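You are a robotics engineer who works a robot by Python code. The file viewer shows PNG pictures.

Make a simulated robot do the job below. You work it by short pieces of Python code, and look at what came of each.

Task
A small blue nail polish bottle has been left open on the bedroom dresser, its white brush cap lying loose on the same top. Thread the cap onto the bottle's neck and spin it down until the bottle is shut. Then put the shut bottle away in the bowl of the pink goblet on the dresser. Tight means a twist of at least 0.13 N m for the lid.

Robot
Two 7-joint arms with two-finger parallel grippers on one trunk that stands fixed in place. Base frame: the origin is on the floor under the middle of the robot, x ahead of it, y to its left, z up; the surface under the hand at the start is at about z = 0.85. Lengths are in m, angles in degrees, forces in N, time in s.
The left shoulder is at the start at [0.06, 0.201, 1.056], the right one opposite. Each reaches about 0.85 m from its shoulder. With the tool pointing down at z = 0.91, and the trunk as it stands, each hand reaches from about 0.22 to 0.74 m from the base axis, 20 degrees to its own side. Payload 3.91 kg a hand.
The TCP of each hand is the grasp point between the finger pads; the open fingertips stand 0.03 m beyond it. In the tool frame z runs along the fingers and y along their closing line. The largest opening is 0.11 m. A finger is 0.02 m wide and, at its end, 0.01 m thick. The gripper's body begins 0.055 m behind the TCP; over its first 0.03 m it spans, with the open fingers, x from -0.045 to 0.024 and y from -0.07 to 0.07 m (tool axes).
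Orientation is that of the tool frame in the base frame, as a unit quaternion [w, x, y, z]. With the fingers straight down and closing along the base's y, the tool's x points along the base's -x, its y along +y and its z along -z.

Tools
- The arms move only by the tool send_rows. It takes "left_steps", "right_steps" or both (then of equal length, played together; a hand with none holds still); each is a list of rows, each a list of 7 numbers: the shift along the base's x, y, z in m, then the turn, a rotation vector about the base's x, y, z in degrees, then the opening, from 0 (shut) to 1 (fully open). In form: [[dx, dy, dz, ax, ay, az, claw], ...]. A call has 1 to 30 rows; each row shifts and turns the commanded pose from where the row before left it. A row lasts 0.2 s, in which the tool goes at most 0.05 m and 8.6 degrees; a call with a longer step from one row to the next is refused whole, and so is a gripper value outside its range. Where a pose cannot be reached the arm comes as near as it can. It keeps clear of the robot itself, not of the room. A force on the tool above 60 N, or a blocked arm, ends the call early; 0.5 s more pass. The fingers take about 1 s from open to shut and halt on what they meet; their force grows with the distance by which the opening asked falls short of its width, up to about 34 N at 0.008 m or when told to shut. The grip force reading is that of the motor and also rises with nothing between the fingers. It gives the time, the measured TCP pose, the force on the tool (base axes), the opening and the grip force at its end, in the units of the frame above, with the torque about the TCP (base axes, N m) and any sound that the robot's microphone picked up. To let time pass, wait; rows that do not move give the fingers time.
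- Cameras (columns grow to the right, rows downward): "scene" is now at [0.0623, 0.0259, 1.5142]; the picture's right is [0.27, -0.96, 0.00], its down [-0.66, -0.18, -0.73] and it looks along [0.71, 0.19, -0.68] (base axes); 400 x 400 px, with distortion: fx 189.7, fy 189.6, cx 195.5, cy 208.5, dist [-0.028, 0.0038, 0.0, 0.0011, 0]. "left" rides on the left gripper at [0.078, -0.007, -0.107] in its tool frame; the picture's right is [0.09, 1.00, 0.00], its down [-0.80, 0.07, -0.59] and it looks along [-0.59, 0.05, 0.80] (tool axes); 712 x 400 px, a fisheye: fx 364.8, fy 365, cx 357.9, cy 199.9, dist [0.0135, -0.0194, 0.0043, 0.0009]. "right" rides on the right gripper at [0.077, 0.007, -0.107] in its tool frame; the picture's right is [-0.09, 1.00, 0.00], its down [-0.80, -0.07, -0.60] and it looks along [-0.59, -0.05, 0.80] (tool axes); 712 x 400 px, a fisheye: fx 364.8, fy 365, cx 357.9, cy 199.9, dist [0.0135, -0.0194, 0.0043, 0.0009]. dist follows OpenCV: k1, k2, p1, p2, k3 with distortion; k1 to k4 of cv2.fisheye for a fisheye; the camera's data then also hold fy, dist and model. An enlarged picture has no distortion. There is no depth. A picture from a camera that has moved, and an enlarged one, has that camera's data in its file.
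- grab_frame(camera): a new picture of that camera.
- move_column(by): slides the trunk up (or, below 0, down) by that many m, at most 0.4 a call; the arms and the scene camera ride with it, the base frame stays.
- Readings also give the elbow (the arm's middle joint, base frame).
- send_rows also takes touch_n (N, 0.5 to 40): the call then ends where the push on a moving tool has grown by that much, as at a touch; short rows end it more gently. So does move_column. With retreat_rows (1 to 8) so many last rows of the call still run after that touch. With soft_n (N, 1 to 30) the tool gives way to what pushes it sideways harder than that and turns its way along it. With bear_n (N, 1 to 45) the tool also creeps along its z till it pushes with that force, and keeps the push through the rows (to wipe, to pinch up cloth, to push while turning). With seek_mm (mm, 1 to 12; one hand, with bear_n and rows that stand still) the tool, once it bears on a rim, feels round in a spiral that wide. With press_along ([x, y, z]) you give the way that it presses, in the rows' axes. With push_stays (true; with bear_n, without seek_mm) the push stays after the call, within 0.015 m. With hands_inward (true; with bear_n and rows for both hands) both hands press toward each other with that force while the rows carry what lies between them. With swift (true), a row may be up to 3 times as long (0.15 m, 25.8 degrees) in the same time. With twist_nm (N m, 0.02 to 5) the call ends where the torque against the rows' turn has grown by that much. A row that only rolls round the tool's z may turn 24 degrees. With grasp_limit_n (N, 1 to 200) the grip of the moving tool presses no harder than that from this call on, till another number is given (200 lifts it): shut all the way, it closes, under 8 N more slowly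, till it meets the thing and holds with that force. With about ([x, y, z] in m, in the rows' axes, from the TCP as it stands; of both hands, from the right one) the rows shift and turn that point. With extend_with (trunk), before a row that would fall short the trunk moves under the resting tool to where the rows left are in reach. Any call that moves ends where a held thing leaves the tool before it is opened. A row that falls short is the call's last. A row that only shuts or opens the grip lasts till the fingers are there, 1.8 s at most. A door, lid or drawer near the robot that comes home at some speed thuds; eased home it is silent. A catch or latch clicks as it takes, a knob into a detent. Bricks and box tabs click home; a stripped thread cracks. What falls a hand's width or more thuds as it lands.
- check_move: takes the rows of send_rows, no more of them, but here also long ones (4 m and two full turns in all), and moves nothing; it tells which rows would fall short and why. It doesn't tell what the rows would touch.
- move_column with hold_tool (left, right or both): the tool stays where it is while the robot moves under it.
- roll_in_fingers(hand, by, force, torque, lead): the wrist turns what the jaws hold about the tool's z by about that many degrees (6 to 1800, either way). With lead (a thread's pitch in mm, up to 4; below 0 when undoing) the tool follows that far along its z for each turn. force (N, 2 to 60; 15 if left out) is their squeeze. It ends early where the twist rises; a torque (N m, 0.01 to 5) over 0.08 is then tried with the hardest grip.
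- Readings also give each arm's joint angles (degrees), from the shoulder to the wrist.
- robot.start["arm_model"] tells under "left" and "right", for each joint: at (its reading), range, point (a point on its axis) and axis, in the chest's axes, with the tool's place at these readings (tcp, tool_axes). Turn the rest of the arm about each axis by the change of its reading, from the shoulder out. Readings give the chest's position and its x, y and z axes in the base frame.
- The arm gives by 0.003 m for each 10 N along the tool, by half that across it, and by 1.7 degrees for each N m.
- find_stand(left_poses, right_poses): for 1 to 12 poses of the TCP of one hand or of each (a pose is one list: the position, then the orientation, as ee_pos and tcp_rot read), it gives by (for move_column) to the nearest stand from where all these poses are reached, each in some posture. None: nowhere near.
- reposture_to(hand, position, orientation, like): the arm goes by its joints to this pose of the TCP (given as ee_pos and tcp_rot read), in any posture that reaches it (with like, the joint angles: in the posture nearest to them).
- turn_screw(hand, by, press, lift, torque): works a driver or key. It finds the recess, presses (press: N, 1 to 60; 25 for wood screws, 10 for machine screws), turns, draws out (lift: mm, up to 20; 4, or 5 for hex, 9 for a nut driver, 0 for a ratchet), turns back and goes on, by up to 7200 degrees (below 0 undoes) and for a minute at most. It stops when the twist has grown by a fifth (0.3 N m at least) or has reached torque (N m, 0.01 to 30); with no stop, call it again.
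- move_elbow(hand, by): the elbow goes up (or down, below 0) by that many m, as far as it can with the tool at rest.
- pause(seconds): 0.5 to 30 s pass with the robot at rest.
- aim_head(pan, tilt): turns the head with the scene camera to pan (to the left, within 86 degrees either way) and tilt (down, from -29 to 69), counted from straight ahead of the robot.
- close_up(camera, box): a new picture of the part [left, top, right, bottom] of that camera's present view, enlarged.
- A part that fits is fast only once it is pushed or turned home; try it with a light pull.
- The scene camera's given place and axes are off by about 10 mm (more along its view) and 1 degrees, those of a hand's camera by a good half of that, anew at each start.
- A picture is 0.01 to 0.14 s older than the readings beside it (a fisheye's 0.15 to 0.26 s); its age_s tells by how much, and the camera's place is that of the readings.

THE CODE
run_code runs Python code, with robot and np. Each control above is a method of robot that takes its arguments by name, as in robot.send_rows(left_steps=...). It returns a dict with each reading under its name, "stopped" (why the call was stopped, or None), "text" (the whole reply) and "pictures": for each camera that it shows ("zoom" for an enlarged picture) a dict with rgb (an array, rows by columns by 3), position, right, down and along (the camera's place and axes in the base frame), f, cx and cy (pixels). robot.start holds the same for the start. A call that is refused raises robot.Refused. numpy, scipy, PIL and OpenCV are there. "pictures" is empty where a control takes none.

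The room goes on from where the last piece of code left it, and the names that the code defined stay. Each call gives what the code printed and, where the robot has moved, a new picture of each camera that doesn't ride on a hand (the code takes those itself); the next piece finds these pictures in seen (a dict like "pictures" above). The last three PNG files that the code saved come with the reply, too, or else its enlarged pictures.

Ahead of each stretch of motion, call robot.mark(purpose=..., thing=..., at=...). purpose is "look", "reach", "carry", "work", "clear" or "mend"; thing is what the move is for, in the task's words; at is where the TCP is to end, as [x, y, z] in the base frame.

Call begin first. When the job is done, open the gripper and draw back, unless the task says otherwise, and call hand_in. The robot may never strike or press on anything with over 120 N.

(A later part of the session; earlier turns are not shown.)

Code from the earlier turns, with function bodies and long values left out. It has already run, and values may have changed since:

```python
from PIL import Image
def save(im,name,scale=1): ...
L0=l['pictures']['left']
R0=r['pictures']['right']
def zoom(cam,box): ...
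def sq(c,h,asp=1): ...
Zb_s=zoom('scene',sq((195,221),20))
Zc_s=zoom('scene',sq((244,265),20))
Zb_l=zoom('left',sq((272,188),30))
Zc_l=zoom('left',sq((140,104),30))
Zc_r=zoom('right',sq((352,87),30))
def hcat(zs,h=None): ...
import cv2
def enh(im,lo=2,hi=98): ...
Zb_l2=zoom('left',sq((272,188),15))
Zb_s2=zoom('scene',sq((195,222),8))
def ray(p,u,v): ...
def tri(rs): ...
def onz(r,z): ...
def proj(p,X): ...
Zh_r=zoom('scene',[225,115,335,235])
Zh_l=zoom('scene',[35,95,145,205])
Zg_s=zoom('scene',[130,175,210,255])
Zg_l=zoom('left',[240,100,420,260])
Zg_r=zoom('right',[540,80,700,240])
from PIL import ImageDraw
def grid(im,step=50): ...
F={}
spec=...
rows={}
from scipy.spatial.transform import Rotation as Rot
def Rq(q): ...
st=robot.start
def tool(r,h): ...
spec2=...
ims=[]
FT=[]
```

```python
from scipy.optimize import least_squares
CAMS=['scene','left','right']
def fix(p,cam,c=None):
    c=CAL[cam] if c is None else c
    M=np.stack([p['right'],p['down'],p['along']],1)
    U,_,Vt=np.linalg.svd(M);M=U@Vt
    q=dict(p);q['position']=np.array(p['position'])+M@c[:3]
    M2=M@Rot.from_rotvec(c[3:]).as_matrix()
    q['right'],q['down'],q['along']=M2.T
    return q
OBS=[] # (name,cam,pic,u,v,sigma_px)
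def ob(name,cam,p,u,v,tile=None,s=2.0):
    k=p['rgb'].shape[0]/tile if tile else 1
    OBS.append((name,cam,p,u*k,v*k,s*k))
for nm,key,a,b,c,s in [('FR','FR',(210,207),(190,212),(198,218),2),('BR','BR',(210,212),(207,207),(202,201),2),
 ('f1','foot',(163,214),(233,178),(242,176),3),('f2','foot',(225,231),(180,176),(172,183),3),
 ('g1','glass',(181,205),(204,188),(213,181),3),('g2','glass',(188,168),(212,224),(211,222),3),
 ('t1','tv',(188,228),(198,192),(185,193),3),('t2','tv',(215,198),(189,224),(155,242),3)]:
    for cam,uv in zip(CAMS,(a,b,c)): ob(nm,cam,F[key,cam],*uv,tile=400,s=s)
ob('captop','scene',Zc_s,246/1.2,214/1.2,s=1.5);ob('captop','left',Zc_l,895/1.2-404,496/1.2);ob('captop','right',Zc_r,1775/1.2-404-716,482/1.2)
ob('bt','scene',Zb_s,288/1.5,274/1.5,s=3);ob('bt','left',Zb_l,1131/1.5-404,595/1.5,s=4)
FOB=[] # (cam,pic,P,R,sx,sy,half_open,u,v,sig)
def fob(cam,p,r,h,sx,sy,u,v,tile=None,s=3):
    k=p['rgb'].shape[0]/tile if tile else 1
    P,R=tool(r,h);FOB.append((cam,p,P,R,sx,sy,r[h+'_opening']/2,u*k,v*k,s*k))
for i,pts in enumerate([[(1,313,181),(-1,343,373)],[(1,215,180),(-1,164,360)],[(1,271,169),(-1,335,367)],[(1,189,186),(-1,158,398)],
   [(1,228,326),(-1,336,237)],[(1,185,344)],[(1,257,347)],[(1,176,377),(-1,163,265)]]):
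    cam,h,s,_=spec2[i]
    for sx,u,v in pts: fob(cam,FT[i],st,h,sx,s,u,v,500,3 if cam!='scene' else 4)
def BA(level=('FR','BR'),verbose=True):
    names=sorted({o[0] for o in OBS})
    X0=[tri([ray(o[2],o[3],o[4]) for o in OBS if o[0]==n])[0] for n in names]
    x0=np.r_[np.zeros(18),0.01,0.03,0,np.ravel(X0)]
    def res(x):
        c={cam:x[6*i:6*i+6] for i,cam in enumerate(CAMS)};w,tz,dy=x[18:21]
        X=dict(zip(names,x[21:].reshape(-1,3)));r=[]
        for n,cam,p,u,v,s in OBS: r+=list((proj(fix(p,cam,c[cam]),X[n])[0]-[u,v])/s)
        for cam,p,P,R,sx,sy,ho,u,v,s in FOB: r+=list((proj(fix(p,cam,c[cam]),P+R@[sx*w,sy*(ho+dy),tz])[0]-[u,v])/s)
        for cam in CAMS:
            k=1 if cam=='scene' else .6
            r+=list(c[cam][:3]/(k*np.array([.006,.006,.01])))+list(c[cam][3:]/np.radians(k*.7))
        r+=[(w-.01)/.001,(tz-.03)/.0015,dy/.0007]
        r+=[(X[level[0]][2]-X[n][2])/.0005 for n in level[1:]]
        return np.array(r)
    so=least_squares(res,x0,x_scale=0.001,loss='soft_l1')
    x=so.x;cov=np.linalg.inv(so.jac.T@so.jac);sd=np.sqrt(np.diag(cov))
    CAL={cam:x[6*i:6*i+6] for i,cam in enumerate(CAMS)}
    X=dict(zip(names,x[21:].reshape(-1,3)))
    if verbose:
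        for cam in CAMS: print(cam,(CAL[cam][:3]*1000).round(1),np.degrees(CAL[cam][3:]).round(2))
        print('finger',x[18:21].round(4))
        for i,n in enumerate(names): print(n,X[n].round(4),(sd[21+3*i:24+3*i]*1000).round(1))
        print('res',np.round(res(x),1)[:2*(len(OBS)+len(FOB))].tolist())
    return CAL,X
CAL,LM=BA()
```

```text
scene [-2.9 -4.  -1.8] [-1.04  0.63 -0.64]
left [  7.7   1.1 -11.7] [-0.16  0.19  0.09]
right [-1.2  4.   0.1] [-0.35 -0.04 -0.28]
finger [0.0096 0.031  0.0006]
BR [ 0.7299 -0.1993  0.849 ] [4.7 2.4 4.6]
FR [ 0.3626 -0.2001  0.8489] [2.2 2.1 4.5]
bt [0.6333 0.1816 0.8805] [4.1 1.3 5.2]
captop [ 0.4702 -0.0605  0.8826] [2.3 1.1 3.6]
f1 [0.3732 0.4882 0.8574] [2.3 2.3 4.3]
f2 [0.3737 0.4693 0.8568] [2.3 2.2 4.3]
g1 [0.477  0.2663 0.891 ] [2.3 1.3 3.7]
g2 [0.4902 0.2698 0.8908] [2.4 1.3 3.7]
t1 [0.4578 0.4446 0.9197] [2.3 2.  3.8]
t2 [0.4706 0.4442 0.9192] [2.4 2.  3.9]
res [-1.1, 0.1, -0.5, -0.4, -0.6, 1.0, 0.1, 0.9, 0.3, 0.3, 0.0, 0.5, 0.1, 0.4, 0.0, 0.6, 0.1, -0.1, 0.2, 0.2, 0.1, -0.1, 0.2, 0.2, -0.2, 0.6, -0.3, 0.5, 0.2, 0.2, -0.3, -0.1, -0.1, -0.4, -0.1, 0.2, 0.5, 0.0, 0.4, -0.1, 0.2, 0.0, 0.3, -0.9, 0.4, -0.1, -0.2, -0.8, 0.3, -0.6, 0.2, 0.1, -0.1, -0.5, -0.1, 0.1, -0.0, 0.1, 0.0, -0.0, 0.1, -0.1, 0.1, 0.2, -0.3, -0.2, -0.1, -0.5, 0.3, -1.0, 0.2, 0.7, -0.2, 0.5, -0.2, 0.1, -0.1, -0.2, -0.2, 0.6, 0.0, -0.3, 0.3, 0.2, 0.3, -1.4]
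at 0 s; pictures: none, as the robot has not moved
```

```python
ZT=0.849
def circ(c,r,z,n=90):
    a=np.linspace(0,2*np.pi,n);return np.stack([c[0]+r*np.cos(a),c[1]+r*np.sin(a),np.full(n,z)],1)
def fitcirc(obs,x0,zfix=None):
    def res(x):
        z=x[3] if zfix is None else zfix
        r=[]
        for p,pts in obs:
            for u,v in pts:
                X=onz(ray(p,u,v),z);r.append(np.hypot(*(X[:2]-x[:2]))-x[2])
        return np.array(r)
    so=least_squares(res,x0);return so.x.round(4),(so.fun*1000).round(1)
gs=fix(Zg_s,'scene');gl=fix(Zg_l,'left');gr=fix(Zg_r,'right');k=400/712
S=lambda pts:[(u*k,v*k) for u,v in pts]
Lf=lambda pts:[(u-716,v) for u,v in pts]
print('rim',fitcirc([(gs,S([(37,250),(240,117),(387,220),(185,348),(100,330),(330,305),(120,140)])),(gl,Lf([(951,480),(1165,325),(1371,485),(1020,372),(1300,372)])),(gr,[(526,370),(450,317),(170,515),(250,572)])],[.55,.3,.07,1.0]))
print('well',fitcirc([(gs,S([(144,300),(235,239),(306,285),(180,252)])),(gl,Lf([(1066,432),(1162,507),(1258,435),(1165,353)])),(gr,[(357,385),(240,471),(310,440)])],[.55,.3,.03,.97]))
print('well floor',fitcirc([(gs,S([(165,325),(235,284),(295,305)])),(gl,Lf([(1085,405),(1162,461),(1243,405)])),(gr,[(311,375),(220,441),(280,415)])],[.55,.3,.03,.95]))
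print('shelf',fitcirc([(gs,S([(70,280),(235,172),(363,245)])),(gl,Lf([(978,475),(1162,596),(1345,480)])),(gr,[(455,350),(250,535),(380,470)])],[.55,.3,.06,.98]))
print('base',fitcirc([(gs,S([(172,487),(250,550),(350,475),(310,420)])),(gl,Lf([(1068,258),(1165,174),(1262,258)])),(gr,[(66,335),(170,247),(211,280),(105,372)])],[.55,.3,.04,.85]))
bs=fix(Zb_s,'scene');bl=fix(Zb_l,'left')
print('post FR',onz(ray(bs,225/1.5,258/1.5),ZT),onz(ray(bl,1335/1.5-404,636/1.5),ZT),'post FL',onz(ray(bs,76/1.5,230/1.5),ZT),'BR',onz(ray(bs,249/1.5,205/1.5),ZT))
print('glasses R front',tri([ray(bs,300/1.5,502/1.5),ray(bl,886/1.5-404,118/1.5)]),'R back',tri([ray(bs,275/1.5,468/1.5),ray(bl,962/1.5-404,187/1.5)]))
b2s=fix(Zb_s2,'scene');b2l=fix(Zb_l2,'left')
print('shoulder',fitcirc([(b2s,S([(243,290),(335,350),(424,290),(280,338),(390,338)])),(b2l,Lf([(997,390),(1060,346),(1122,400),(1060,448)]))],[.63,.18,.016,.88]))
print('bottom',fitcirc([(b2s,S([(236,400),(335,470),(432,400),(270,450),(400,450)])),(b2l,Lf([(1018,305),(1085,271),(1153,330),(1130,287)]))],[.63,.18,.016,.85],zfix=ZT+.002))
cs=fix(Zc_s,'scene');cl=fix(Zc_l,'left');cr=fix(Zc_r,'right')
T=lambda pts,o:[(u/1.2-o,v/1.2) for u,v in pts]
print('cap bottom',fitcirc([(cs,T([(202,260),(230,288),(255,272)],0)),(cl,T([(980,388),(1020,402),(1045,435),(1043,462)],404)),(cr,T([(1727,405),(1745,368),(1780,355),(1815,370),(1832,403)],1120))],[.47,-.06,.01,.85],zfix=ZT))
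print('cap top',fitcirc([(cs,T([(243,197),(266,215)],0)),(cl,T([(860,482),(880,515),(915,528)],404)),(cr,T([(1733,480),(1750,510),(1778,518),(1805,508),(1817,485)],1120))],[.47,-.06,.01,.88]))
```

```text
rim (array([0.5556, 0.325 , 0.0758, 1.0284]), array([-0.6, -0.8,  0.3,  1.5,  0.6,  0.7,  1.1, -0.2, -0.2, -0.4, -1.8,
       -1.8,  0.9,  0.7, -0.1,  0.3]))
well (array([0.5559, 0.3251, 0.037 , 0.9844]), array([ 0. ,  0.6, -0.9,  1.2,  0.5,  0.5, -0.2, -0.6,  1.8,  0.8, -3.7]))
well floor (array([0.5554, 0.3252, 0.0323, 0.961 ]), array([-0.1, -0.4, -0.1, -0.3,  0.3, -0.3,  0.8,  0.8, -0.6]))
shelf (array([0.5571, 0.3256, 0.0688, 0.9999]), array([-1.7, -1.6, -4.7,  2.4,  1.7,  1.2,  2.3,  3.8, -3.5]))
base (array([0.5546, 0.3241, 0.045 , 0.8549]), array([-0.6,  0.1,  0.5,  0.6, -0.6, -0. ,  0.1, -0.2,  0.4,  0.1, -0.4]))
post FR [0.66275813 0.21046698 0.849     ] [0.66209124 0.20921316 0.849     ] post FL [0.66115072 0.26055278 0.849     ] BR [0.6878075  0.20969603 0.849     ]
glasses R front (array([0.54217281, 0.1526501 , 0.89013566]), [0.0002, 0.0002]) R back (array([0.55307589, 0.16278771, 0.88921009]), [0.0002, 0.0002])
shoulder (array([0.6328, 0.1815, 0.0156, 0.8816]), array([ 0.5, -0.1,  0.2,  0.3,  0.3, -0.4, -0.4, -0.5,  0.1]))
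bottom (array([0.6336, 0.1817, 0.0176, 0.85  ]), array([-0.2, -0.2,  0.3, -0.6, -0.2, -0.2,  0.3, -0.2,  0.9]))
cap bottom (array([ 0.4707, -0.0607,  0.0083,  0.85  ]), array([-0.2, -0.3,  0.6, -0.1, -0.1, -0.1, -0.3, -0.3, -0.1,  0.2,  0.3,
        0.5]))
cap top (array([ 0.4701, -0.0604,  0.0064,  0.8814]), array([ 0. ,  0.1, -0.1,  0. , -0.1, -0. ,  0. , -0.1,  0.1, -0. ]))
at 0 s; pictures: none, as the robot has not moved
```

```python
def box(lo,hi):
    c=np.array([[x,y,z] for x in(lo[0],hi[0]) for y in(lo[1],hi[1]) for z in(lo[2],hi[2])])
    e=[(i,j) for i in range(8) for j in range(i) if bin(i^j).count('1')==1]
    return c,e
def drawbox(im,p,k,P,R,c,e,col):
    uv=proj(p,c@R.T+P)*k
    for i,j in e: cv2.line(im,tuple(uv[i].astype(int).tolist()),tuple(uv[j].astype(int).tolist()),col,1,cv2.LINE_AA)
ims=[]
for z,h in((Zh_l,'left'),(Zh_r,'right')):
    p=fix(z,'scene');im=cv2.resize(z['rgb'],(900,900),interpolation=cv2.INTER_CUBIC);P,R=tool(st,h)
    drawbox(im,p,2.25,P,R,*box((-.02,-.06,-.096),(.02,.06,-.068)),(255,0,0))
    drawbox(im,p,2.25,P,R,*box((-.016,-.058,-.068),(.016,.058,-.052)),(0,255,0))
    cam=fix(L0 if h=='left' else R0,h);M=np.stack([cam['right'],cam['down'],cam['along']],1)
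    drawbox(im,p,2.25,cam['position'],M,*box((-.014,-.014,-.028),(.014,.014,0)),(255,255,0))
    print(h,'cam in tool',R.T@(cam['position']-P))
    ims.append(im)
save(hcat(ims),'a.png')
def ori(psi,th):
    psi,th=np.radians([psi,th])
    z=np.array([np.cos(psi)*np.cos(th),np.sin(psi)*np.cos(th),-np.sin(th)])
    x=np.array([np.cos(psi)*np.sin(th),np.sin(psi)*np.sin(th),np.cos(th)])
    return np.stack([x,np.cross(z,x),z],1)
def down(al):
    a=np.radians(al);x=np.array([np.cos(a),np.sin(a),0]);z=np.array([0,0,-1.])
    return np.stack([x,np.cross(z,x),z],1)
def quat(R):
    q=Rot.from_matrix(R).as_quat();return [q[3],q[0],q[1],q[2]]
RA=ori(85,25)
B=np.array([.633,.1816,ZT+.018]);PA=B-RA[:,2]*.02
P,R=tool(st,'right')
rv=np.degrees(Rot.from_matrix(RA@R.T).as_rotvec());print(PA,rv,np.linalg.norm(rv))
c=robot.check_move(right_steps=[list(PA-RA[:,2]*.1+[0,0,.02]-P)+list(rv)+[.55],list(RA[:,2]*.1-[0,0,.02])+[0,0,0,.55]])
print({k:v for k,v in c.items()})
```

```text
left cam in tool [ 0.08423665  0.00054983 -0.11773991]
right cam in tool [ 0.07448923  0.00582578 -0.10841991]
[0.6314202  0.16354282 0.87545237] [ 53.13132573  48.58792859 -83.61519673] 110.34140520417407
{'stopped': None, 'text': 'every row is in reach', 'every row is in reach': '', 'pictures': {}}
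at 0 s; pictures: scene, a.png
```

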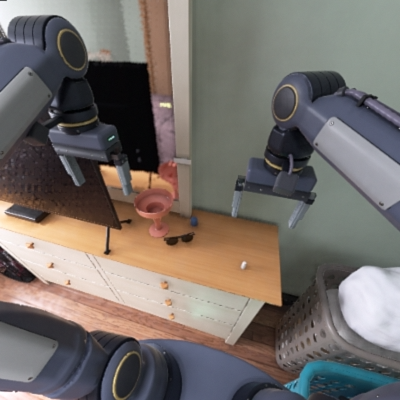

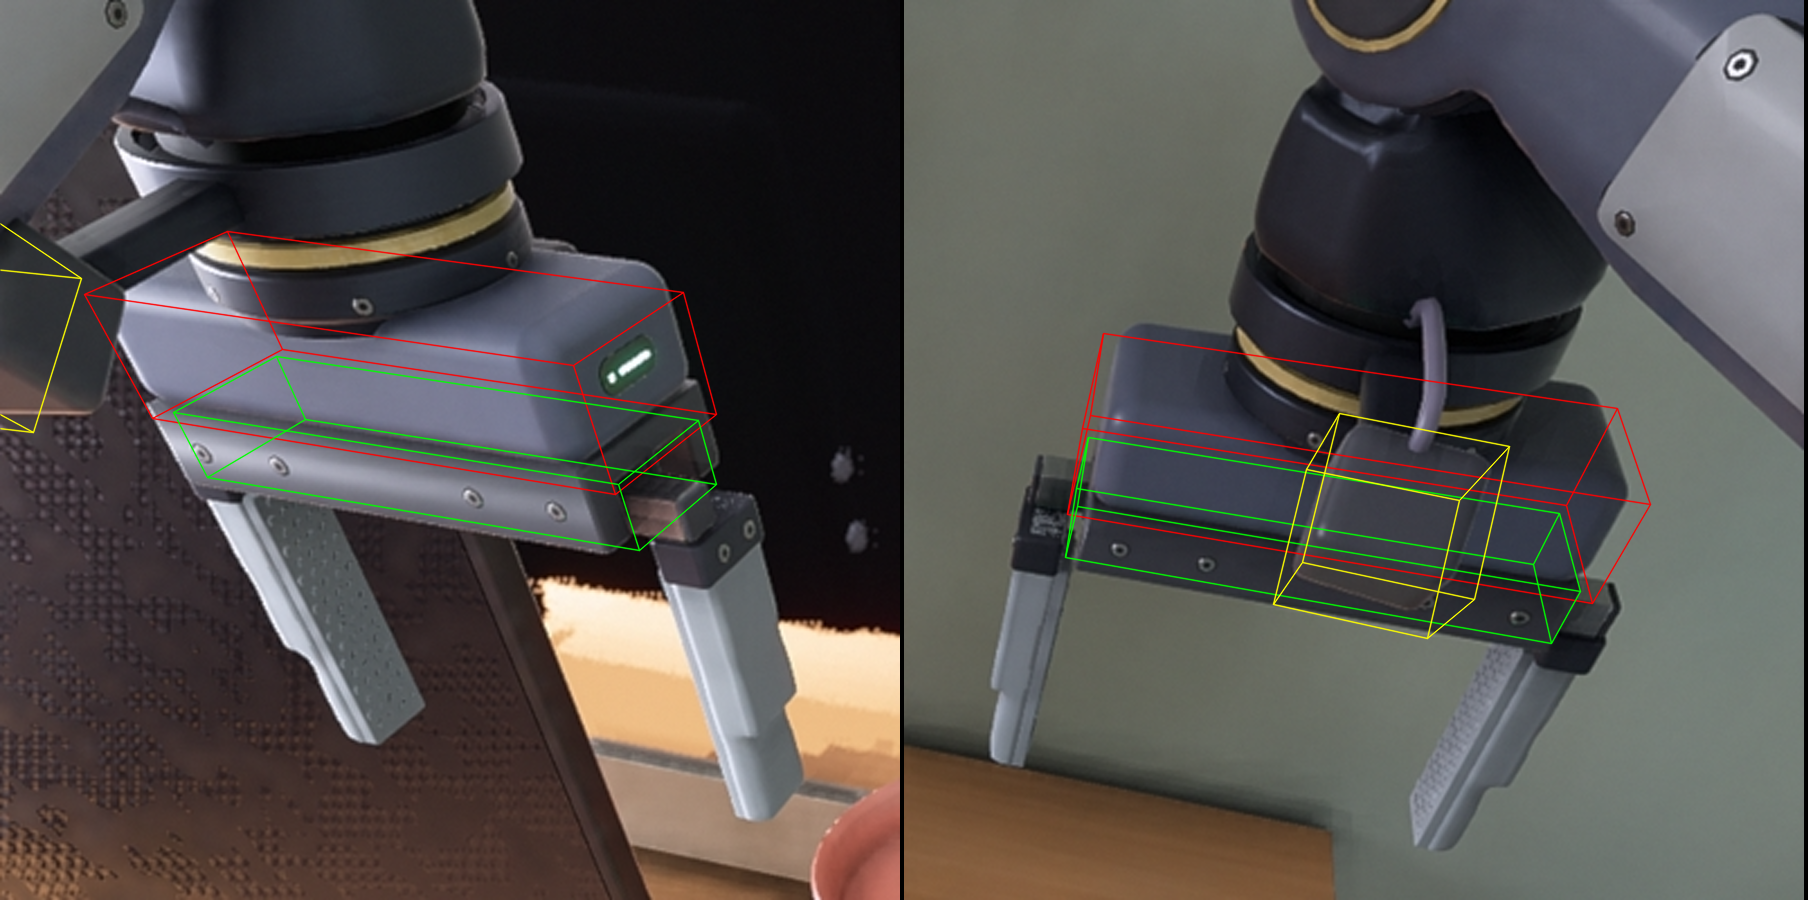

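```python
AM=st['arm_model'];CH=np.array(st['chest position']);CR=np.array(st['chest axes']).T
def fk(h,q):
    m=AM[h];R=np.eye(3);t=np.zeros(3);pts=[];axs=[]
    for i in range(7):
        p=R@np.array(m['point'][i])+t;a=R@np.array(m['axis'][i]);a/=np.linalg.norm(a)
        pts.append(p);axs.append(a)
        Ri=Rot.from_rotvec(a*np.radians(q[i]-m['at'][i])).as_matrix()
        R=Ri@R;t=Ri@(t-p)+p
    T=R@np.array(m['tcp'])+t;TR=R@np.array(m['tool_axes']).T
    return CR@T+CH,CR@TR,np.array(pts)@CR.T+CH,np.array(axs)@CR.T
def ik(h,q,P,R):
    q=np.array(q,float);lim=np.array(AM[h]['range'])
    for _ in range(40):
        T,TR,pts,axs=fk(h,q)
        e=np.r_[P-T,.3*Rot.from_matrix(R@TR.T).as_rotvec()]
        if np.linalg.norm(e)<2e-4:break
        J=np.vstack([np.cross(axs,T-pts).T,.3*axs.T])
        q=np.clip(q+np.degrees(J.T@np.linalg.solve(J@J.T+1e-4*np.eye(6),e)),lim[:,0],lim[:,1])
    return q,np.linalg.norm(e)
from scipy.spatial.transform import Slerp
def bez(cp,t):
    cp=[np.array(c,float) for c in cp]
    while len(cp)>1: cp=[(1-t)*a+t*b for a,b in zip(cp[:-1],cp[1:])]
    return cp[0]
def ease(t): return t*t*(3-2*t)
def path(cp,R0,R1,n,c0,c1,rspan=(0,1),cspan=(0,1),e=lambda t:.5*t+.5*ease(t)):
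    ts=np.linspace(0,1,400);pp=np.array([bez(cp,t) for t in ts]);s=np.r_[0,np.cumsum(np.linalg.norm(np.diff(pp,axis=0),axis=1))];s/=max(s[-1],1e-9)
    rv=Rot.from_matrix(R1@R0.T).as_rotvec();out=[]
    for i in range(n+1):
        t=i/n;u=e(t);P=np.array([np.interp(u,s,pp[:,k]) for k in range(3)])
        f=e(np.clip((t-rspan[0])/(rspan[1]-rspan[0]),0,1));g=np.clip((t-cspan[0])/(cspan[1]-cspan[0]),0,1)
        out.append((P,Rot.from_rotvec(rv*f).as_matrix()@R0,c0+(c1-c0)*g))
    return out
def torows(ps):
    rows=[]
    for (P0,R0_,_),(P1,R1,c) in zip(ps[:-1],ps[1:]):
        rows.append([float(v) for v in list(P1-P0)+list(np.degrees(Rot.from_matrix(R1@R0_.T).as_rotvec()))+[c]])
    a=np.array(rows);print('rows',len(rows),'max step',np.linalg.norm(a[:,:3],axis=1).max().round(4),np.linalg.norm(a[:,3:6],axis=1).max().round(2))
    return rows
def sim(h,q,ps,every=3):
    for i,(P,R,c) in enumerate(ps):
        q,e=ik(h,q,P,R)
        if i%every==0 or i==len(ps)-1:
            _,_,pts,_=fk(h,q);print(i,P.round(3),q.round(0),'elb',pts[3].round(2),'wr',pts[5].round(2),round(e,4))
    return q
P,R=tool(st,'right')
PRE=PA-RA[:,2]*.06+[0,0,.015]
ps=path([P,P+[.12,0,-.06],PRE-RA[:,2]*.1+[-.02,0,.04],PRE],R,RA,20,1,.55,rspan=(0,.9),cspan=(.2,.8))
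rowsR=torows(ps);q=sim('right',st['right_joint angles'],ps)
print(robot.check_move(right_steps=rowsR)['text'])
W=np.array([.60,.04]);RW=ori(85,25);PW=np.r_[W,B[2]]-RW[:,2]*.02
sim('right',q,[(PA,RA,0),(PW,RW,0)],1)
```

```text
rows 20 max step 0.0286 7.64
0 [ 0.376 -0.042  1.246] [-52.  20. -15.  71. -11. 102.  37.] elb [ 0.13 -0.22  1.39] wr [ 0.38 -0.04  1.45] 0.0
3 [ 0.416 -0.04   1.221] [-45.  26. -17.  67.  -1. 100.  39.] elb [ 0.16 -0.21  1.38] wr [ 0.44 -0.06  1.42] 0.0
6 [ 0.468 -0.029  1.175] [-35.  33. -19.  63.  12.  95.  46.] elb [ 0.21 -0.2   1.36] wr [ 0.51 -0.09  1.37] 0.0
9 [ 0.519 -0.009  1.113] [-26.  42. -18.  63.  27.  87.  53.] elb [ 0.26 -0.19  1.33] wr [ 0.56 -0.12  1.28] 0.0
12 [0.563 0.019 1.046] [-19.  51. -15.  64.  42.  76.  60.] elb [ 0.31 -0.19  1.29] wr [ 0.59 -0.13  1.18] 0.0
15 [0.597 0.054 0.984] [-15.  59. -11.  64.  55.  65.  63.] elb [ 0.34 -0.19  1.24] wr [ 0.6  -0.12  1.09] 0.0
18 [0.619 0.09  0.936] [-13.  67.  -7.  63.  65.  56.  63.] elb [ 0.36 -0.18  1.2 ] wr [ 0.6  -0.1   1.02] 0.0
20 [0.627 0.109 0.916] [-13.  72.  -6.  58.  65.  55.  64.] elb [ 0.37 -0.17  1.18] wr [ 0.61 -0.08  1.  ] 0.0
every row is in reach
0 [0.631 0.164 0.875] [-16.  81.  -6.  49.  66.  52.  65.] elb [ 0.38 -0.13  1.14] wr [ 0.62 -0.02  0.96] 0.0002
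1 [0.598 0.022 0.875] [-4. 68. -6. 70. 65. 58. 51.] elb [ 0.37 -0.23  1.18] wr [ 0.58 -0.16  0.96] 0.0
at 0 s; pictures: scene
```

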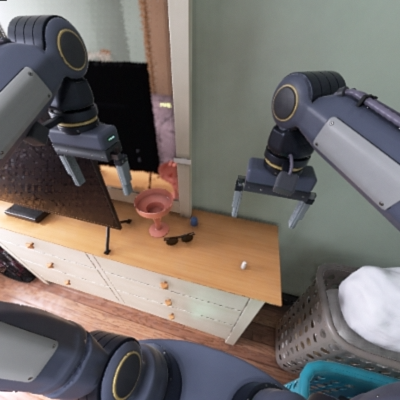

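```python
def show(r,hs=('left','right')):
    print('stopped',r.get('stopped'),'clock',r['clock'])
    for h in hs:
        print(h,{k[len(h)+1:]:v for k,v in r.items() if k.startswith(h+'_')})
robot.mark(purpose='reach',thing='blue nail polish bottle',at=PA.tolist())
r=robot.send_rows(right_steps=rowsR);print(r['text']);r1=r
P,R=tool(r,'right');print(P-PRE,np.degrees(Rot.from_matrix(R@RA.T).as_rotvec()))
R1=robot.grab_frame(camera='right')['pictures']['right'];save(R1['rgb'],'r1.png',1.5)
uv=proj(fix(R1,'right'),[.633,.1816,.868])[0];print(uv)
Zb_r=zoom('right',sq(uv,55));p=fix(Zb_r,'right');im=Zb_r['rgb'].copy()
for rr,z in((.0176,ZT+.001),(.0156,.8816)):
    for u in proj(p,circ((.633,.1816),rr,z,40)): cv2.circle(im,(int(u[0]),int(u[1])),1,(255,0,0),-1)
save(hcat([im,enh(Zb_r['rgb'],1,99)]),'a.png')
```

```text
clock: 5.2
left_ee_pos: [0.3257, 0.3041, 1.2941]
left_tcp_rot: [-0.001, 0.0, 1.0, -0.001]
left_contact_force: [0.3, 0.4, 0.6]
left_moment: [0.0, -0.03, 0.04]
left_opening: 0.1103
left_grip_force: 0.0
left_joint angles: [2.5, -3.7, 13.1, 71.9, -20.7, 114.0, 2.4]
left_elbow: [0.0378, 0.3157, 1.3717]
right_ee_pos: [0.6242, 0.1083, 0.9142]
right_tcp_rot: [-0.36, 0.622, 0.573, 0.394]
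right_contact_force: [0.0, -0.3, -0.1]
right_moment: [0.03, -0.02, 0.01]
right_opening: 0.0597
right_grip_force: 0.0
right_joint angles: [-13.4, 70.8, -6.2, 59.9, 64.8, 54.6, 63.0]
right_elbow: [0.3672, -0.1689, 1.1853]
right joints allow a turn about the tool's z of: [110.0, -290.0]
trunk travel left (down, up): [-0.5, 0.09]
chest position: [0.0022, 0.0005, 1.0547]
chest axes: [[1.0, 0.0, -0.002], [0.0, 1.0, -0.0007], [0.002, 0.0007, 1.0]]
head pan, tilt: [15.4, 42.8]
[-0.00248081 -0.00107128 -0.00160946] [-0.50661402 -0.1682828   0.16979413]
[364.18212604 116.20005255]
at 5 s; pictures: scene, r1.png, a.png
```

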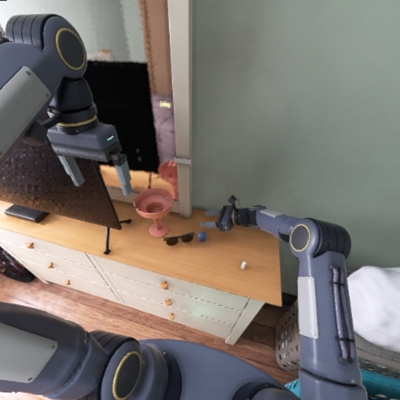

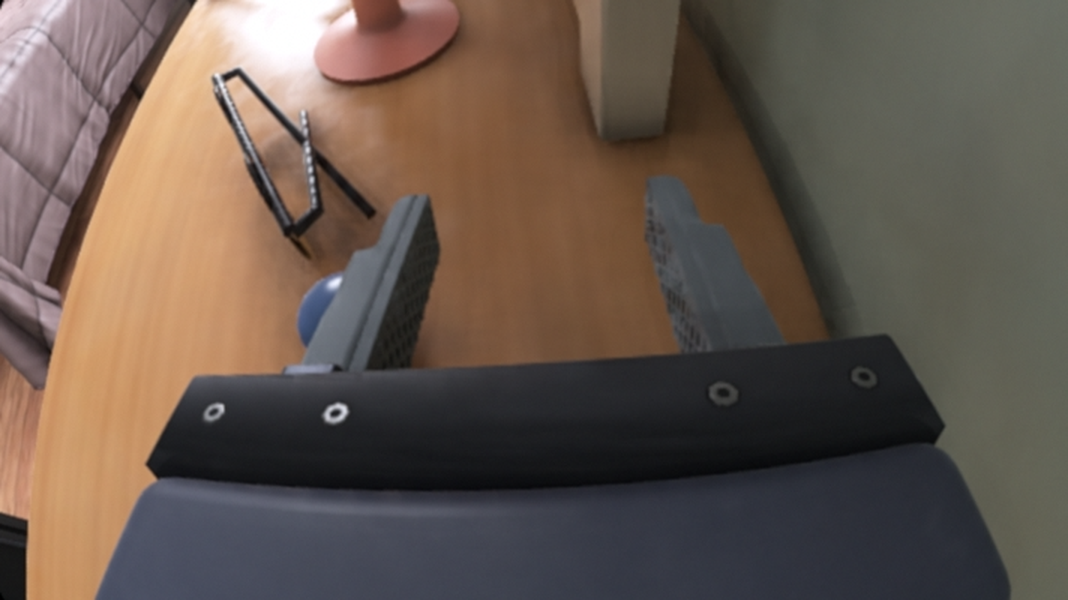

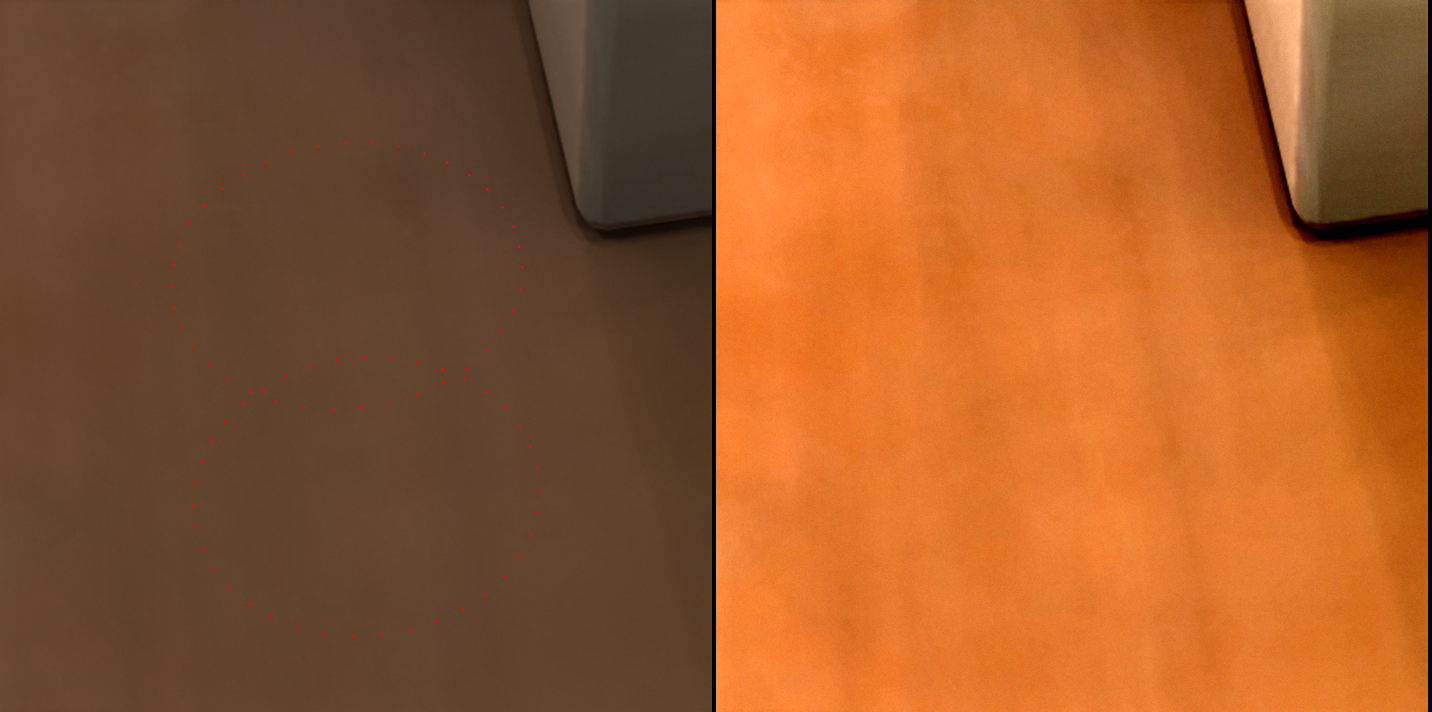

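```python
Za=zoom('scene',[155,190,255,290]);Zb_s3=zoom('scene',sq((202,237),12))
Zb_r=zoom('right',sq((225,205),50))
L1=robot.grab_frame(camera='left')['pictures']['left'];save(L1['rgb'],'l1.png',1.5)
save(hcat([cv2.resize(Za['rgb'],(712,712),interpolation=cv2.INTER_CUBIC),cv2.resize(Zb_s3['rgb'],(712,712),interpolation=cv2.INTER_CUBIC),Zb_r['rgb']]),'a.png')
print(onz(ray(fix(seen['scene'],'scene'),202,237),.866))
```

```text
[0.55634784 0.12504833 0.866     ]
at 5 s; pictures: l1.png
```

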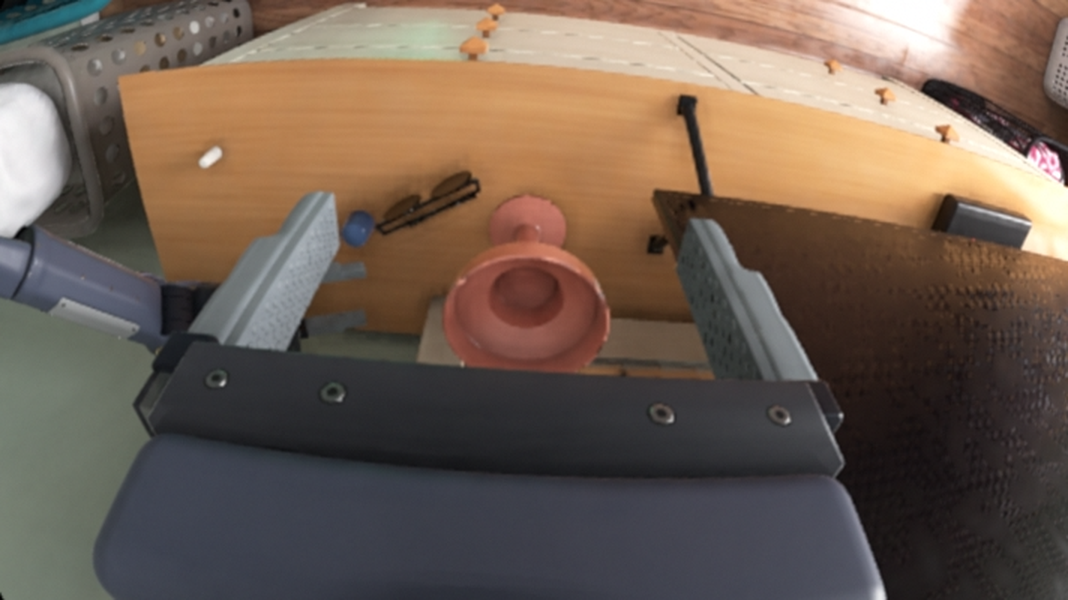

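View /workdir/runs/start0/a.png

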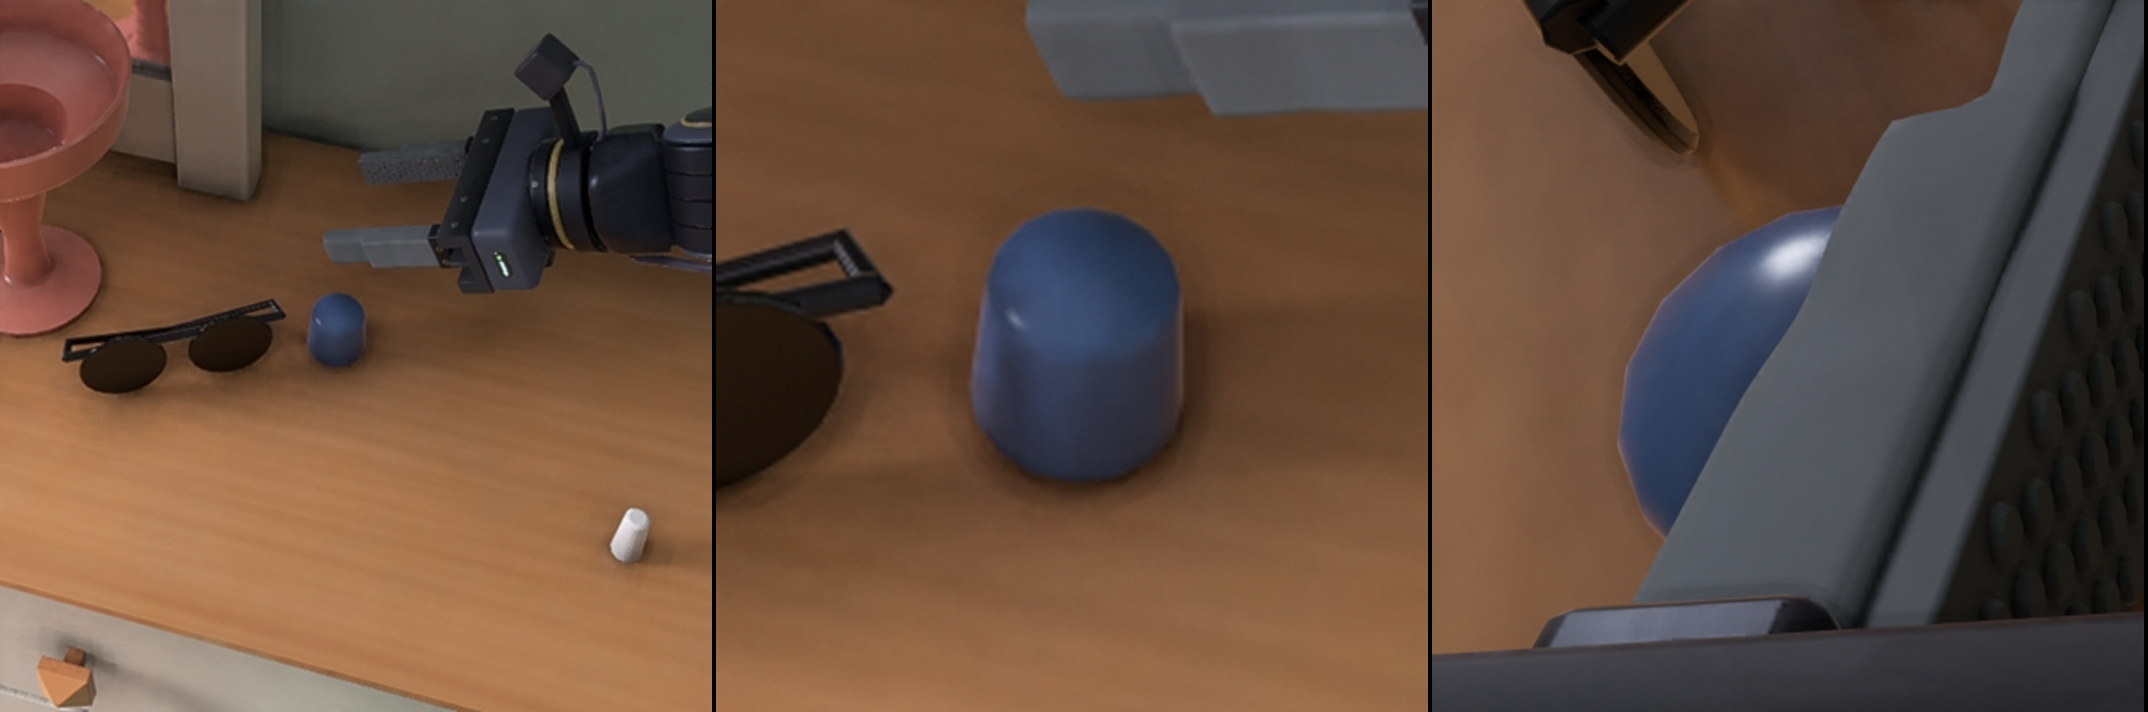

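```python
Zb_l3=zoom('left',sq((240,152),16))
Zp_r=zoom('right',sq((420,85),35));Zgl_r=zoom('right',sq((195,145),35));Zgl2_r=zoom('right',sq((152,52),25));Zf_s=zoom('scene',sq((208,219),14))
Zf_r1=zoom('right',sq((280,150),30));Zf_r2=zoom('right',sq((442,138),30))
t=lambda z:cv2.resize(z['rgb'],(500,500),interpolation=cv2.INTER_CUBIC)[:,:496]
save(np.vstack([hcat([t(Zb_l3),t(Zp_r),t(Zgl_r),t(Zgl2_r)]),hcat([t(Zf_s),t(Zf_r1),t(Zf_r2),t(Zb_s3)])]),'a.png')
```

```text
at 5 s; pictures: a.png
```

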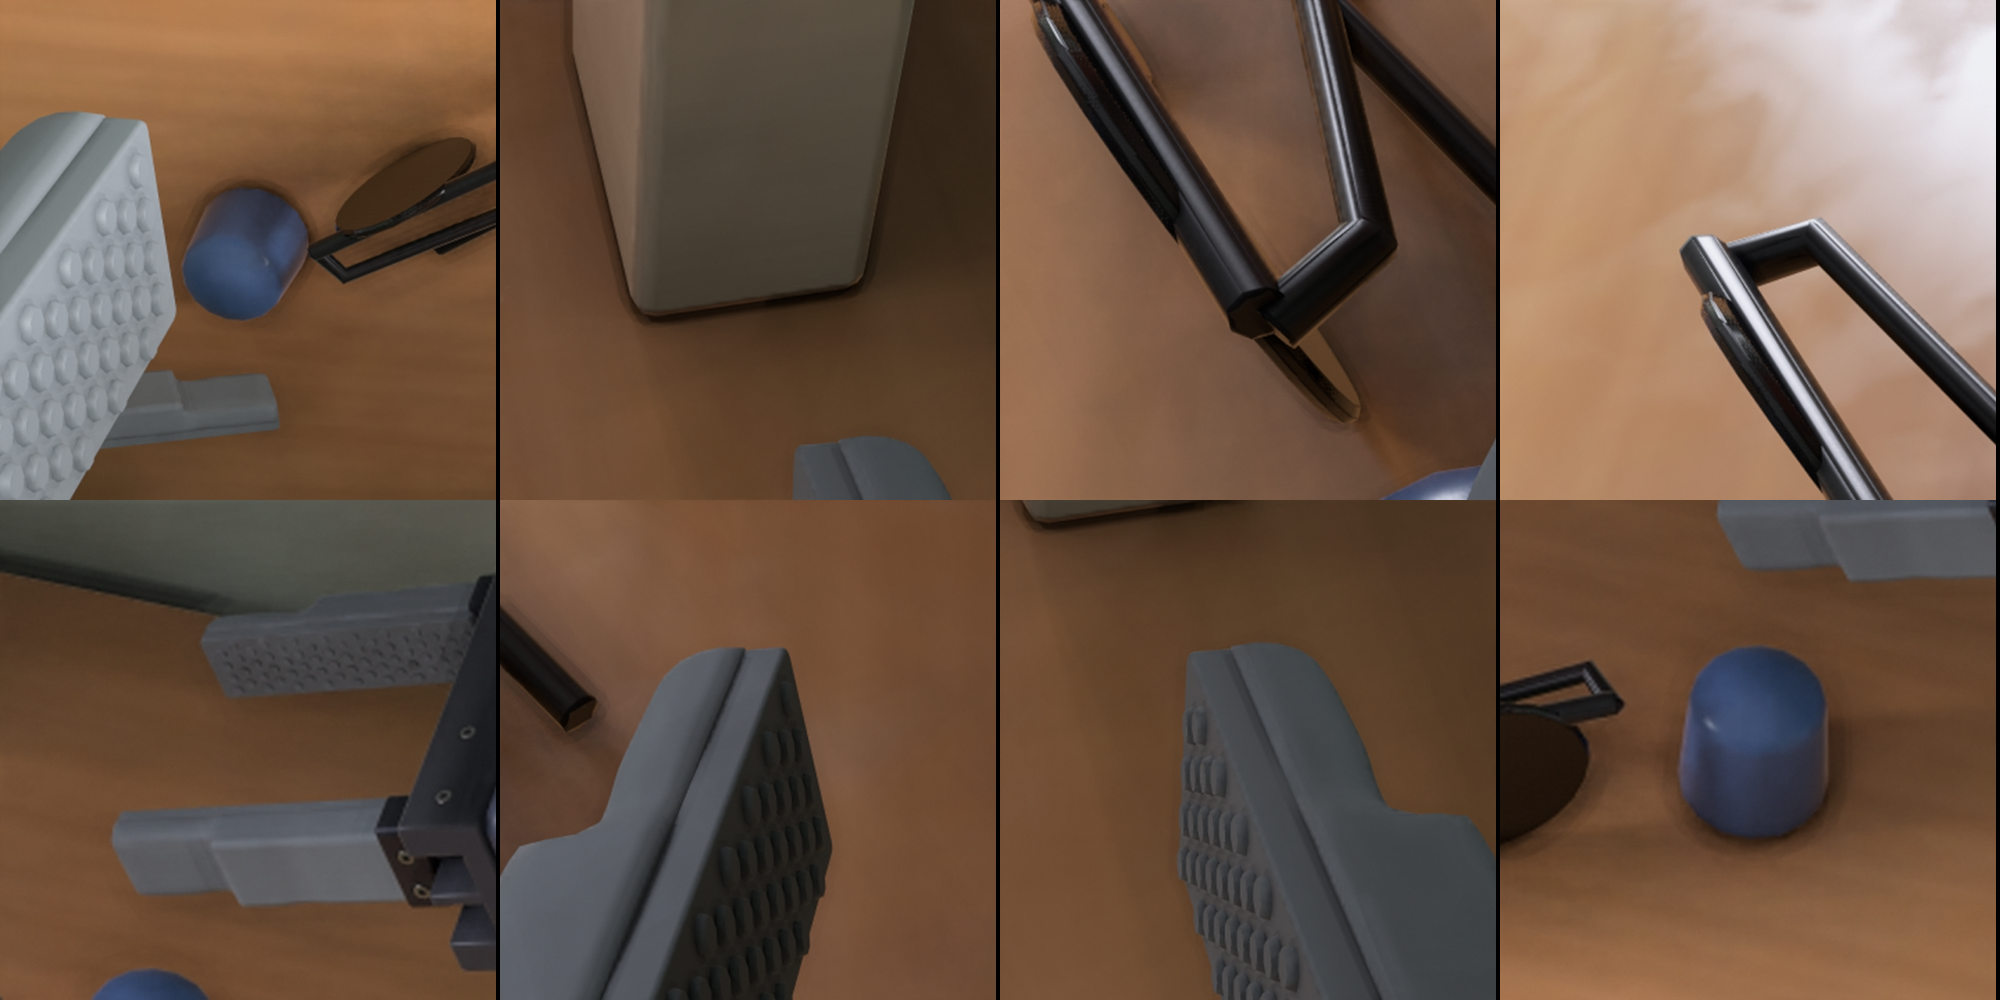

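```python
fob('scene',Zf_s,r1,'right',1,1,202,138,500,3);fob('scene',Zf_s,r1,'right',-1,1,228,198,500,3);fob('scene',Zf_s,r1,'right',1,-1,119,315,500,3)
fob('left',Zb_l3,r1,'right',1,-1,279,429,500,2.5)
fob('right',Zf_r1,r1,'right',1,-1,286,149,500);fob('right',Zf_r1,r1,'right',-1,-1,332,350,500)
fob('right',Zf_r2,r1,'right',1,1,190,152,500);fob('right',Zf_r2,r1,'right',-1,1,178,360,500)
ob('post','right',Zp_r,138,314,500,7);ob('post','scene',Zb_s,225/1.5,258/1.5,s=2);ob('post','left',Zb_l,1335/1.5-404,636/1.5,s=3)
ob('g3','right',Zgl_r,250,315,500,8);ob('g3','scene',Zb_s3,121,205,500,2.5);ob('g3','left',Zb_l3,311,251,500,2.5)
ob('g4','right',Zgl_r,388,228,500,8);ob('g4','scene',Zb_s3,89,163,500,2.5);ob('g4','left',Zb_l3,345,281,500,2.5)
ob('g1','right',Zgl2_r,195,242,500,7);ob('g2','right',Zgl2_r,317,222,500,7)
CAL,LM=BA(level=('FR','BR','post'))
ZT=float(LM['FR'][2])
# silhouette fit of a surface of revolution
def sil_res(p,pts,c,prof):
    P3=np.vstack([circ(c,rr,z,72) for rr,z in prof]);uv=proj(p,P3).astype(np.float32)
    hull=cv2.convexHull(uv);dist=np.linalg.norm(p['position']-np.r_[c,prof[0][1]])
    return [cv2.pointPolygonTest(hull,(float(u),float(v)),True)/p['f']*dist for u,v in pts]
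def bluesil(z):
    im=cv2.GaussianBlur(z['rgb'],(0,0),1).astype(int);m=((im[...,2]-im[...,0])>-8)&(im[...,2]>25)&((im[...,2]-im[...,1])>2)
    m=cv2.morphologyEx(m.astype(np.uint8),cv2.MORPH_OPEN,np.ones((9,9)))
    n,lab=cv2.connectedComponents(m);h,w=m.shape;m=(lab==lab[h//2,w//2]).astype(np.uint8)
    c=max(cv2.findContours(m,cv2.RETR_EXTERNAL,cv2.CHAIN_APPROX_NONE)[0],key=len)[:,0];return c[::8]
sil=[(fix(Zb_s3,'scene'),bluesil(Zb_s3)),(fix(Zb_l3,'left'),bluesil(Zb_l3)),(fix(Zb_r,'right'),[(1843-1432,207),(1790-1432,214),(1720-1432,248),(1662-1432,304),(1628-1432,370),(1618-1432,441),(1640-1432,510)])]
def bprof(x,z0): return [(x[0]-.002,z0),(x[0],z0+.002),(x[1],z0+x[2]),(x[1]*.5,z0+x[2]+.003)]
so=least_squares(lambda x:np.concatenate([sil_res(p,pts,x[:2],bprof(x[2:],ZT)) for p,pts in sil])*1000,[.556,.125,.0176,.0156,.032],diff_step=1e-3,x_scale=.001,loss='soft_l1',f_scale=.3)
print(so.x.round(4),np.std(so.fun),so.fun[-7:].round(1));BF=so.x
ims=[]
for p,pts in sil:
    im=p['rgb'].copy()
    for rr,z in bprof(BF[2:],ZT):
        for u in proj(p,circ(BF[:2],rr,z,40)): cv2.circle(im,(int(u[0]),int(u[1])),1,(255,0,0),-1)
    for u in pts: cv2.circle(im,(int(u[0]),int(u[1])),1,(0,255,0),-1)
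    ims.append(cv2.resize(im,(660,660)))
save(hcat(ims),'a.png')
```

```text
scene [-2.1 -5.1 -2.4] [-1.14  0.55 -0.67]
left [  7.7   1.9 -12.9] [-0.03  0.2   0.02]
right [-1.6  6.  -0.7] [-0.14  0.01 -0.4 ]
finger [0.0096 0.0305 0.0009]
BR [ 0.7281 -0.1983  0.8508] [1.5 1.2 1.5]
FR [ 0.3618 -0.2001  0.8507] [0.9 1.  1.4]
bt [0.6321 0.1817 0.8811] [2.9 1.1 3.7]
captop [ 0.4695 -0.0606  0.8835] [0.9 0.7 1.6]
f1 [0.3714 0.4875 0.8592] [1.  1.5 2.1]
f2 [0.3719 0.4687 0.8585] [1.  1.4 2.1]
g1 [0.4758 0.2664 0.8921] [0.7 0.9 1. ]
g2 [0.4895 0.27   0.8907] [0.7 0.9 1. ]
g3 [0.5408 0.1531 0.8915] [0.6 0.8 0.9]
g4 [0.552  0.1633 0.8896] [0.6 0.8 1. ]
post [0.6602 0.21   0.8509] [0.9 1.1 1.4]
t1 [0.4562 0.4442 0.921 ] [1.2 1.4 1.9]
t2 [0.469  0.4439 0.9204] [1.2 1.5 2. ]
res [-0.5, -0.2, -0.7, -0.3, -0.1, 0.3, 0.0, 0.5, 0.0, 0.2, 0.2, 0.4, -0.1, 0.3, -0.1, 0.4, 0.1, 0.0, 0.1, 0.1, 0.0, -0.3, 0.2, 0.4, -0.3, 0.3, -0.2, 0.6, 0.3, 0.4, -0.3, -0.0, 0.2, -0.4, -0.6, 0.4, 0.4, -0.0, 0.3, -0.3, 0.1, 0.1, 0.2, -1.0, 0.3, -0.2, -0.2, -0.7, 0.7, -0.9, 0.3, 0.3, -0.0, -0.9, -0.0, 0.1, -0.0, 0.1, -0.2, 0.8, 0.2, 0.1, 0.6, 0.3, 0.0, 0.6, -0.8, -0.2, -0.5, 0.1, -0.3, 0.3, 0.2, 0.0, 0.6, 0.3, -0.2, 0.5, -0.1, -0.2, 0.1, -0.2, 0.0, -0.3, 0.1, 0.5, -0.3, 0.1, 0.8, -5.1, 0.8, -5.1, 1.6, -3.1, 1.1, -2.9, -0.3, 0.0, -0.1, -0.4, 0.2, 0.8, -0.9, -0.3, 0.3, 0.7, 0.4, -1.1, -0.3, 1.9, 0.1, 0.4, 0.9, -0.4, -0.3, -0.9, -0.1, 1.7, -0.7, 1.1, -3.9, 3.4, -2.6, 3.1]
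[0.5577 0.1247 0.0165 0.0154 0.0321] 0.5073080019883832 [1.  1.  1.3 1.6 1.8 1.4 0.3]
at 5 s; pictures: a.png
```

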